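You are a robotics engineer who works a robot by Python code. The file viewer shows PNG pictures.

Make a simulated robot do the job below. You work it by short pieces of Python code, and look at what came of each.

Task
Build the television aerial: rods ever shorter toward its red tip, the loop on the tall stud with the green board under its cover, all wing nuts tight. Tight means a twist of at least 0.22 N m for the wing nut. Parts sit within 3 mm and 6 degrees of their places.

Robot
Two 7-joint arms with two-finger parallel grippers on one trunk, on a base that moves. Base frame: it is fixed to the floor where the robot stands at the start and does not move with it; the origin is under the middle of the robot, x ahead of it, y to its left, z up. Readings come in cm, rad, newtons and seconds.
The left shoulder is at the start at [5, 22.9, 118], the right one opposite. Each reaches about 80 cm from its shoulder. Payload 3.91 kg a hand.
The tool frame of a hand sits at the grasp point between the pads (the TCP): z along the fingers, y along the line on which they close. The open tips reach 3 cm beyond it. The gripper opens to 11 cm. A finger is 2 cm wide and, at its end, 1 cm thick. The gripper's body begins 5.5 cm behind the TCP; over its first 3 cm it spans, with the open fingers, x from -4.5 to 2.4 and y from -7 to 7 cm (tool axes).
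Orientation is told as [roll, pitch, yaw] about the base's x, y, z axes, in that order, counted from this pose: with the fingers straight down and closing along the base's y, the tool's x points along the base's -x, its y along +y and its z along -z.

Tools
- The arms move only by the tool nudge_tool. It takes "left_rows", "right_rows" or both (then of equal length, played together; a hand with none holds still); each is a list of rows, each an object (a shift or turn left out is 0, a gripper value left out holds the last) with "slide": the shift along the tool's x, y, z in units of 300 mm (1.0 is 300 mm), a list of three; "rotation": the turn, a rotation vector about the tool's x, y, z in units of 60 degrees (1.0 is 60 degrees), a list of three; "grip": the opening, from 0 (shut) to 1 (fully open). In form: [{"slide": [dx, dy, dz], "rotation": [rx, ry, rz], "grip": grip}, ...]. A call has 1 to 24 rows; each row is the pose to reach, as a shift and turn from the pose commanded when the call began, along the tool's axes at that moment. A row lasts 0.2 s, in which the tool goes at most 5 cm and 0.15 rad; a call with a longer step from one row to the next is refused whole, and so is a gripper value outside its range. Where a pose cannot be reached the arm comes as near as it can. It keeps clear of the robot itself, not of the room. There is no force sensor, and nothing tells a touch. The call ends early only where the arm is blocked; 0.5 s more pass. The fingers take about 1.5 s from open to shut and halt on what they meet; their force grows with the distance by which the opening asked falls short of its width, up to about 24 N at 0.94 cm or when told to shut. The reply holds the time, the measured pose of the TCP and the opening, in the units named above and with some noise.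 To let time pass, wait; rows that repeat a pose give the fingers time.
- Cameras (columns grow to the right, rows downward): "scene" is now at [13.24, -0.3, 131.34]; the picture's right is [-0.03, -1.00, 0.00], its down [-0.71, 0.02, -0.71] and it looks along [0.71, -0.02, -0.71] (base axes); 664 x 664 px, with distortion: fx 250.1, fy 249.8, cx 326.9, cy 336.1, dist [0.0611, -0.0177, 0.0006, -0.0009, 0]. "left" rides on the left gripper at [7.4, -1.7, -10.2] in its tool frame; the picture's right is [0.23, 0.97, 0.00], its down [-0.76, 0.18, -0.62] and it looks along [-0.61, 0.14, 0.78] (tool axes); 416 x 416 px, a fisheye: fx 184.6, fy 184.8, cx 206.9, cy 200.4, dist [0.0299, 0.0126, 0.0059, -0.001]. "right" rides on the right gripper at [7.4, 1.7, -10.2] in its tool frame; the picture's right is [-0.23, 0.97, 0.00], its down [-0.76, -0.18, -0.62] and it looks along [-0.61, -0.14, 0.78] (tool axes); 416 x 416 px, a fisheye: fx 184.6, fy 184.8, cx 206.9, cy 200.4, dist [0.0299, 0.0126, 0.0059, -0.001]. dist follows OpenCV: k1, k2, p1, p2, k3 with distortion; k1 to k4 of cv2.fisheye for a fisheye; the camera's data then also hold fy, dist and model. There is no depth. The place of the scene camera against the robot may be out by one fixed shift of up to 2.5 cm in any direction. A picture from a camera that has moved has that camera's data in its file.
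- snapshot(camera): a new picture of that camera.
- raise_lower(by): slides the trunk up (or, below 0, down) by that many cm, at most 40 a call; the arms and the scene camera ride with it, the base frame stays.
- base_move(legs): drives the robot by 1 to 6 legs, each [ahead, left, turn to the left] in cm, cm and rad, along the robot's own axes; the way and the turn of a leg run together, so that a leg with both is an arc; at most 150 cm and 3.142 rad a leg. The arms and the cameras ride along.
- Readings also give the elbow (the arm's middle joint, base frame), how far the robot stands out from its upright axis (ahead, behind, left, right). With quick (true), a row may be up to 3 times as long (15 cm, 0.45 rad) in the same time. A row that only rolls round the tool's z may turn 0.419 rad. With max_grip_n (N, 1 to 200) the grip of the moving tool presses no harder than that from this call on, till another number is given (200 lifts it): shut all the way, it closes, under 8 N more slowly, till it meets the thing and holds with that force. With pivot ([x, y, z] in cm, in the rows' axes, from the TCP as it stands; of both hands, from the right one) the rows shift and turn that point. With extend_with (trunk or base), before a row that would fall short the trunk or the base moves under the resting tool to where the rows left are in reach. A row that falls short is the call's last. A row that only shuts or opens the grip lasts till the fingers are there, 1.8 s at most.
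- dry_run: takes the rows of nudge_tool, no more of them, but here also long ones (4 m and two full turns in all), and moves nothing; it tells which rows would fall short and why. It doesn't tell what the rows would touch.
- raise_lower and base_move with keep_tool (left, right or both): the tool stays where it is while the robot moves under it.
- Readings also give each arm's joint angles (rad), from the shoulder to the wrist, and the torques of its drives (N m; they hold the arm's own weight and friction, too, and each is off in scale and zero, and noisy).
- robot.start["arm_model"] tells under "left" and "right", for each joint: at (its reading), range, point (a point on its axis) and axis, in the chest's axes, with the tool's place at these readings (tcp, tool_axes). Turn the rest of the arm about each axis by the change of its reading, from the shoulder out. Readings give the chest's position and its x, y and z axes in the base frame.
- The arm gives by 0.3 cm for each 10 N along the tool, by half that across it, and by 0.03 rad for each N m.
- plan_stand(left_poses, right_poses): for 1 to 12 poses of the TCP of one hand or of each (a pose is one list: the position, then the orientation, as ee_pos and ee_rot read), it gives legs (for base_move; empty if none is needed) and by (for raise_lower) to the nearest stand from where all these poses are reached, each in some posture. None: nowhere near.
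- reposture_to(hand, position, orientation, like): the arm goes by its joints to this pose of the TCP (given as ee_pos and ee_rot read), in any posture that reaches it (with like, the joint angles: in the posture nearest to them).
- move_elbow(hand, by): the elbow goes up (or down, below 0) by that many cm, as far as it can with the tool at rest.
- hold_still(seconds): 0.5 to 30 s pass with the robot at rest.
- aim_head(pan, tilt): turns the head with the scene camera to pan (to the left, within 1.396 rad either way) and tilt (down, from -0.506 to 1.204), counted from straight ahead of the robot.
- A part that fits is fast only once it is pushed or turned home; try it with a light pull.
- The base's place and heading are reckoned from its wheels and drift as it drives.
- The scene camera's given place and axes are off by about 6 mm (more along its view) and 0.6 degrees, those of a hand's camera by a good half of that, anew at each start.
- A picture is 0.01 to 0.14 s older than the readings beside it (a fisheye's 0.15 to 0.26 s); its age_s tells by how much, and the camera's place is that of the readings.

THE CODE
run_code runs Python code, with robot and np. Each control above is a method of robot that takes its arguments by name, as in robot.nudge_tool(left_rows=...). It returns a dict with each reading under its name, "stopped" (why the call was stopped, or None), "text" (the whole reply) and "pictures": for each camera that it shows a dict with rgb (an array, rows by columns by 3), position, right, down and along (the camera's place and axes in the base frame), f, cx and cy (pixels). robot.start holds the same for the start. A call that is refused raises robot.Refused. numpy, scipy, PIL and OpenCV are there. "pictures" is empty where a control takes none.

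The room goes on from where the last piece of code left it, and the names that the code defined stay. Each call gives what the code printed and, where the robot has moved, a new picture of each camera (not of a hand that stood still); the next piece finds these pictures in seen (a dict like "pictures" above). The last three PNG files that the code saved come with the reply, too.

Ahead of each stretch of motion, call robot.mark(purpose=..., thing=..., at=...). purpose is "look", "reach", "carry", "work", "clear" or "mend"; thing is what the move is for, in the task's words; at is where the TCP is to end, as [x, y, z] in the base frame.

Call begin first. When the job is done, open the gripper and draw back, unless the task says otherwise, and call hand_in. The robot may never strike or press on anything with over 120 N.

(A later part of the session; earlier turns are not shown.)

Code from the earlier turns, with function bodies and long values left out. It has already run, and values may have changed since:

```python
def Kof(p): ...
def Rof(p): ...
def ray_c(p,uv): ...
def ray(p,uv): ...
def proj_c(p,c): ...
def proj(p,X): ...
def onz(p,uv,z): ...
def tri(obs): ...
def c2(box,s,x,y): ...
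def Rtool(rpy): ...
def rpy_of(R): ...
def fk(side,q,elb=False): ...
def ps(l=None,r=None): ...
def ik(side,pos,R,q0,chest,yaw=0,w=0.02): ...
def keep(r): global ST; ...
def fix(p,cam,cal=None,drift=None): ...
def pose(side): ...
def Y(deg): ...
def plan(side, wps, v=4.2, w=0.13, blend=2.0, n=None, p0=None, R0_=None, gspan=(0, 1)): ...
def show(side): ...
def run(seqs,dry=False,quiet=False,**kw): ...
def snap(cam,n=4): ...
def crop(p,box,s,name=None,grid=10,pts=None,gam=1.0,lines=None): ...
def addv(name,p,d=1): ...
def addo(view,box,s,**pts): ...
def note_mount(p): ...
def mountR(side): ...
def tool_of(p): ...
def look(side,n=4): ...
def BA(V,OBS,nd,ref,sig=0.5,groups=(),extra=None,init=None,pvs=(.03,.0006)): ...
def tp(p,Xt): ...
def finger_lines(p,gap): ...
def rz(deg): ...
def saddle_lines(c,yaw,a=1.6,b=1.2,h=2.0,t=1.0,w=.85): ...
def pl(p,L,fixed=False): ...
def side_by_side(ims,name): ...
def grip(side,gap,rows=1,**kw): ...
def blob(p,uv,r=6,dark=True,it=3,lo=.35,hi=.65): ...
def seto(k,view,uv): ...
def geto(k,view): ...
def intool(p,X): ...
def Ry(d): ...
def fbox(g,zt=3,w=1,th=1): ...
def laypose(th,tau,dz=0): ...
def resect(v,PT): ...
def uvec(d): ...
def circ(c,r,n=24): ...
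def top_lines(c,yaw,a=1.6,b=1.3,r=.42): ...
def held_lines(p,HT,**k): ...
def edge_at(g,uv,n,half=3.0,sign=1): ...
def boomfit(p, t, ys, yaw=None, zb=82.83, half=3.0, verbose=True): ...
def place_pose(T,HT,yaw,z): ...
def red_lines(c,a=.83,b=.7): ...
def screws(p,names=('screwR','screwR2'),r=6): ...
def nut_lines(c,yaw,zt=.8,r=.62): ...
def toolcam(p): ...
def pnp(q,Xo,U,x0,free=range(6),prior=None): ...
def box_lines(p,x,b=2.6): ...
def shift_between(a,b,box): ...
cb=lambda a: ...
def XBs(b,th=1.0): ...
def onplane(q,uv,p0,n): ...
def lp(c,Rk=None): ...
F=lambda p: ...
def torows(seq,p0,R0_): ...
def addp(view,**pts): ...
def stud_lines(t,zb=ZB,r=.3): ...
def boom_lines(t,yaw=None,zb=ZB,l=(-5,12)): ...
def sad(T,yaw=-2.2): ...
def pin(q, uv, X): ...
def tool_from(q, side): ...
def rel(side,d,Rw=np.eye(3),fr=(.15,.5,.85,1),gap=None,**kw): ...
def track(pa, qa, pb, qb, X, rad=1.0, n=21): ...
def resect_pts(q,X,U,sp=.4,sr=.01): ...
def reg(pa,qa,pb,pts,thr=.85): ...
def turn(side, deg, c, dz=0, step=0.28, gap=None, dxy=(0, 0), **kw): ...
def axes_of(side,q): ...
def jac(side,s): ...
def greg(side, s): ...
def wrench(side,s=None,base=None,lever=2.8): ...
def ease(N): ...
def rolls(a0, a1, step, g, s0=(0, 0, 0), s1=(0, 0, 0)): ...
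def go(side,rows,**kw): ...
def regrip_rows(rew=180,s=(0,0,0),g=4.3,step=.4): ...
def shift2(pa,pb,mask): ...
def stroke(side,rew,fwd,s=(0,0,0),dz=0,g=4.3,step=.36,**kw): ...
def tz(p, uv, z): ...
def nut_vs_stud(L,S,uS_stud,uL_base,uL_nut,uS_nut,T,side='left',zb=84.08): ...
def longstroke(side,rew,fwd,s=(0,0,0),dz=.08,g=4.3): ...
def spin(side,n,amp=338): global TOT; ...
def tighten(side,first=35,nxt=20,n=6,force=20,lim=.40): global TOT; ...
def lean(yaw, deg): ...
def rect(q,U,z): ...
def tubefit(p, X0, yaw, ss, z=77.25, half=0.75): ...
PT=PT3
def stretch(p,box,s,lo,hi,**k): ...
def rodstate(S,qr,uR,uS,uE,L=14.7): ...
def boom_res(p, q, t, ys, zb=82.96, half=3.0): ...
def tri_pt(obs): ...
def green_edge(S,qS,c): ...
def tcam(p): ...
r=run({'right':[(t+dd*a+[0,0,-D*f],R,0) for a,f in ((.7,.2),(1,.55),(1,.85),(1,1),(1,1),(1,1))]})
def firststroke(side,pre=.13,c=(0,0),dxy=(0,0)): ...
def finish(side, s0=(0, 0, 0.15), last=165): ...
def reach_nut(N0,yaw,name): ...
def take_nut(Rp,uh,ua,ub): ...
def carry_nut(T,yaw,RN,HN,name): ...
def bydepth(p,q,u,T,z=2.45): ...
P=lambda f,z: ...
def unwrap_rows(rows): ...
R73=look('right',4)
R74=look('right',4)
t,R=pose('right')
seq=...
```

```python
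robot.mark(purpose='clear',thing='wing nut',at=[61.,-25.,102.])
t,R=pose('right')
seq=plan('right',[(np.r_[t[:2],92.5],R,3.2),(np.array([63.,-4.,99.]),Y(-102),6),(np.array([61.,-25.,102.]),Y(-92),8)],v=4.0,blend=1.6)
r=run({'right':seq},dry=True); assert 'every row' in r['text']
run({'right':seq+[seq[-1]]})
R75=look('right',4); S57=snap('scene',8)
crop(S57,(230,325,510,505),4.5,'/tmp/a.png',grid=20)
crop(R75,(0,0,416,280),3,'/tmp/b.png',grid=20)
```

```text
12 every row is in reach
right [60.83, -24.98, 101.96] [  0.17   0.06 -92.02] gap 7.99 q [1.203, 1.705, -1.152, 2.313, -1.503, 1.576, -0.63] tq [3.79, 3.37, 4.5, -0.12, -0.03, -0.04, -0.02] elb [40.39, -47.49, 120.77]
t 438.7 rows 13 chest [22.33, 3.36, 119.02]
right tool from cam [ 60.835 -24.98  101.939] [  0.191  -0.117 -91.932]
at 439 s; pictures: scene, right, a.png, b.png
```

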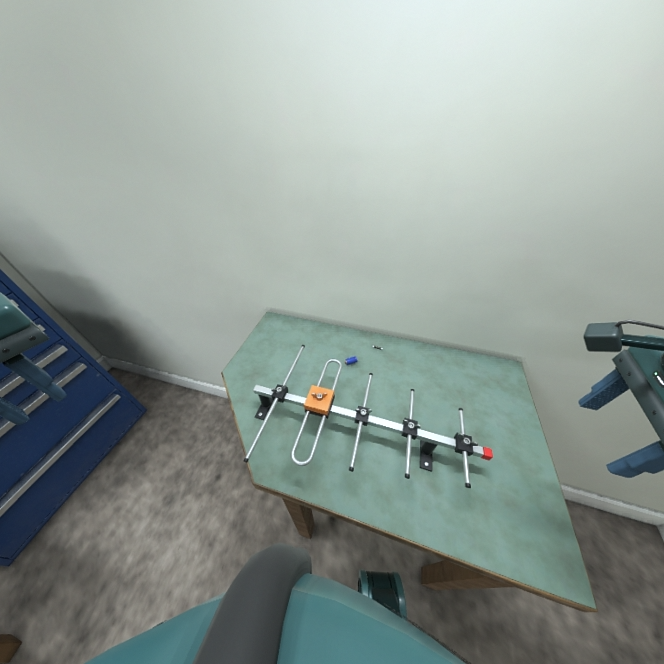

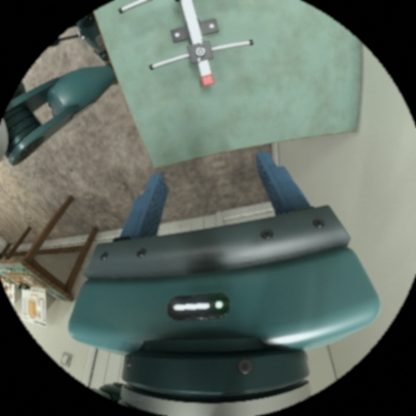

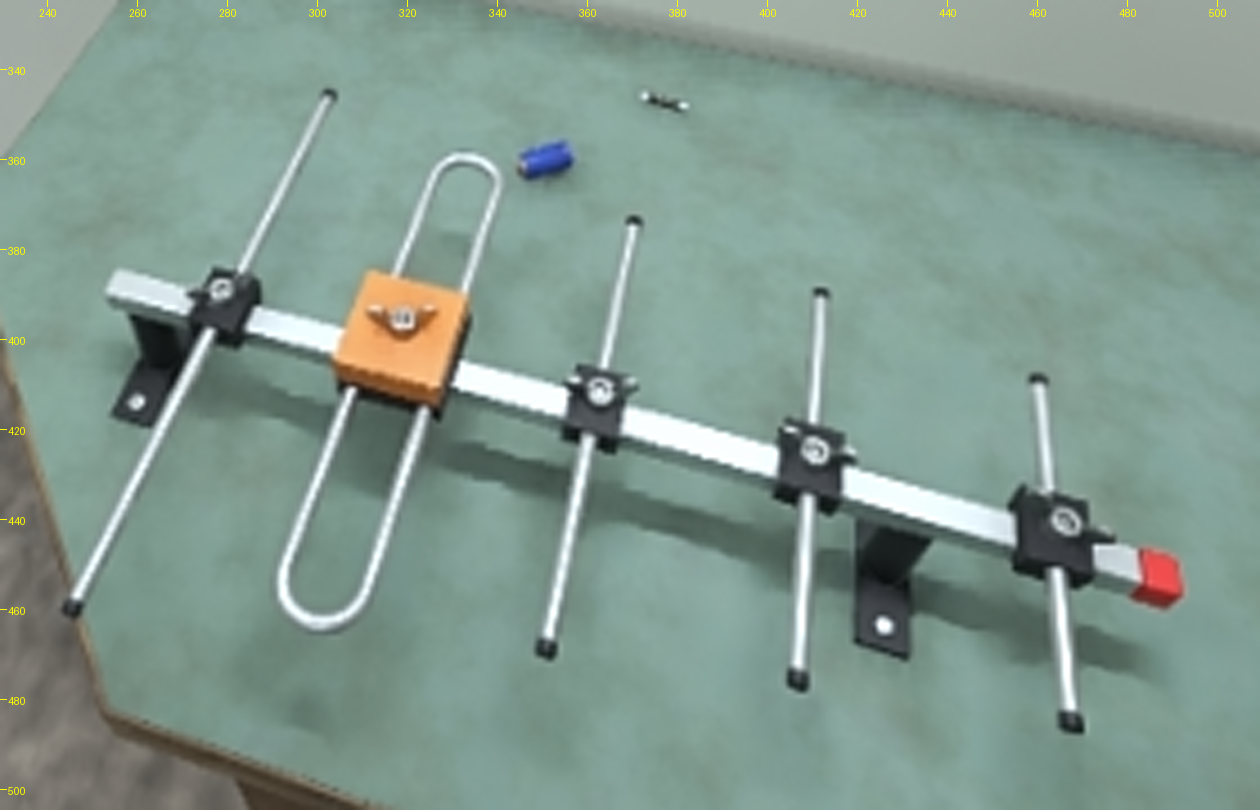

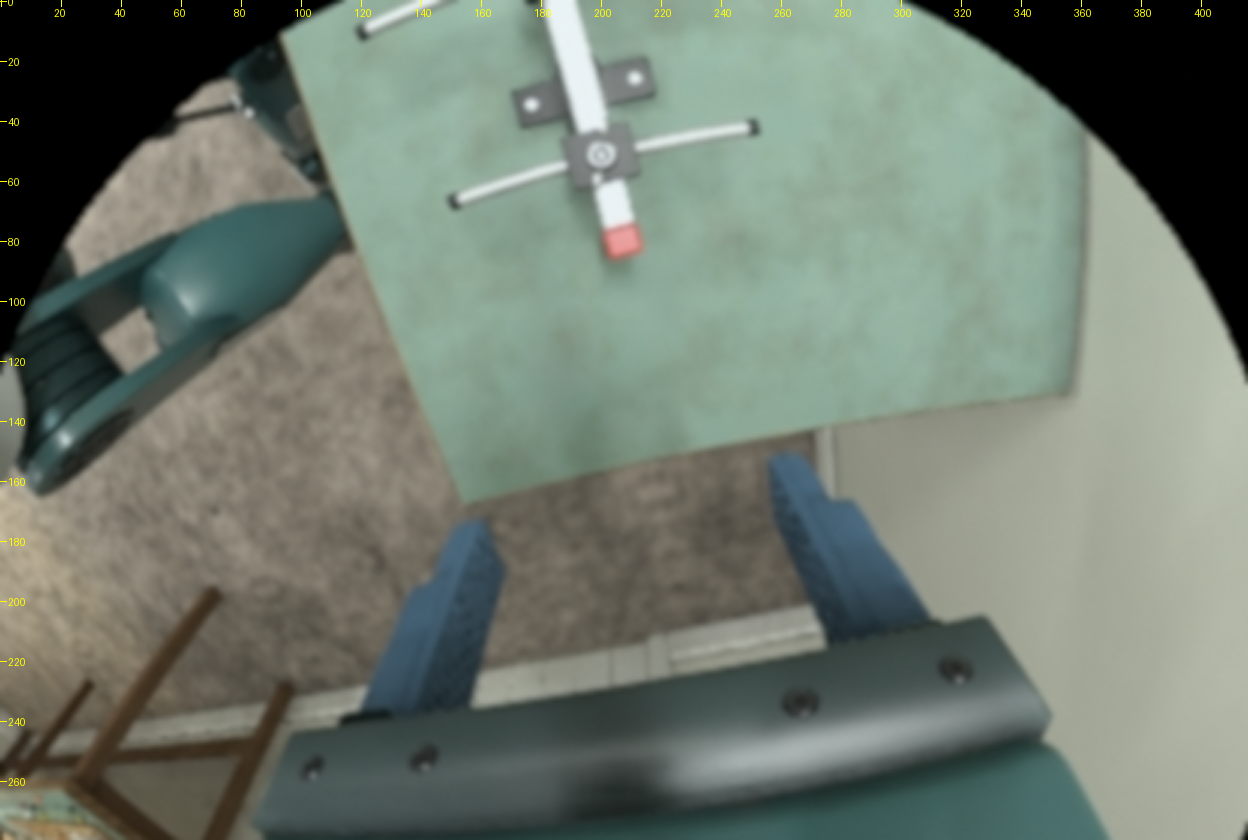

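```python
qs=pin(F(S57),blob(S57,(362.9,411.4),3,dark=False),PT['t3']+[0,0,.19])
px=lambda x,y:np.array([230+x/4.5-.5,325+y/4.5-.5])
E={'A':((329,95),(72,607)),'loop':((466,155),(320,628)),'B':((634,221),(546,648)),'D':((821,293),(798,679)),'C':((1038,379),(1071,721))}
b0=onz(qs,px(115,287),82.96); b1=onz(qs,px(1160,572),83.); by=np.degrees(np.arctan2(*(b0-b1)[1::-1]))-90; print('boom',by)
for (k,(a,b)),tk in zip(E.items(),('t1','t2','t3','t4','t5')):
    A=onz(qs,px(*a),83.6);B=onz(qs,px(*b),83.6); print(k,'len',np.linalg.norm(A-B).round(1),'angle to square',(np.degrees(np.arctan2(*(A-B)[1::-1]))-by).round(1),'mid-stud',((A+B)/2-PT[tk])[:2].round(2))
print(ST['left_ee_pos'],ST['left_finger_gap'],ST['right_ee_pos'],ST['right_finger_gap'])
crop(S57,(295,375,345,425),16,'/tmp/a.png')
```

```text
boom -1.5525278517173007
A len 29.5 angle to square -0.2 mid-stud [0.12 0.04]
loop len 25.3 angle to square 2.0 mid-stud [0.05 0.02]
B len 21.6 angle to square 0.0 mid-stud [0.09 0.12]
D len 18.1 angle to square -0.2 mid-stud [ 0.19 -0.03]
C len 14.6 angle to square -0.1 mid-stud [0.11 0.12]
[43.97, 43.91, 107.25] 2.59 [60.835, -24.98, 101.939] 7.99
at 439 s; pictures: a.png
```

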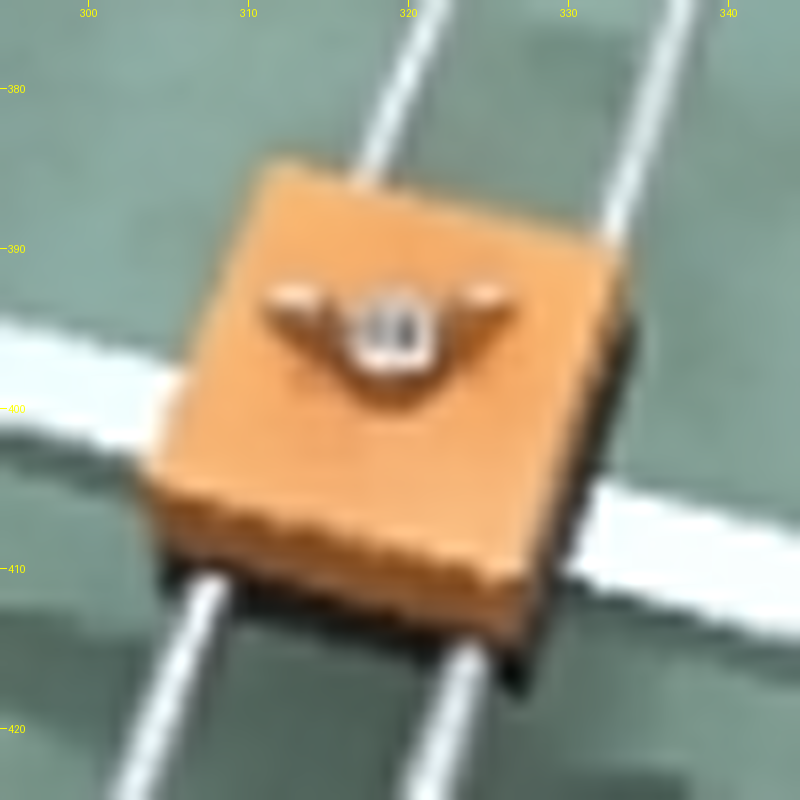

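Request:
hand_in()

```text
Handed in.
```

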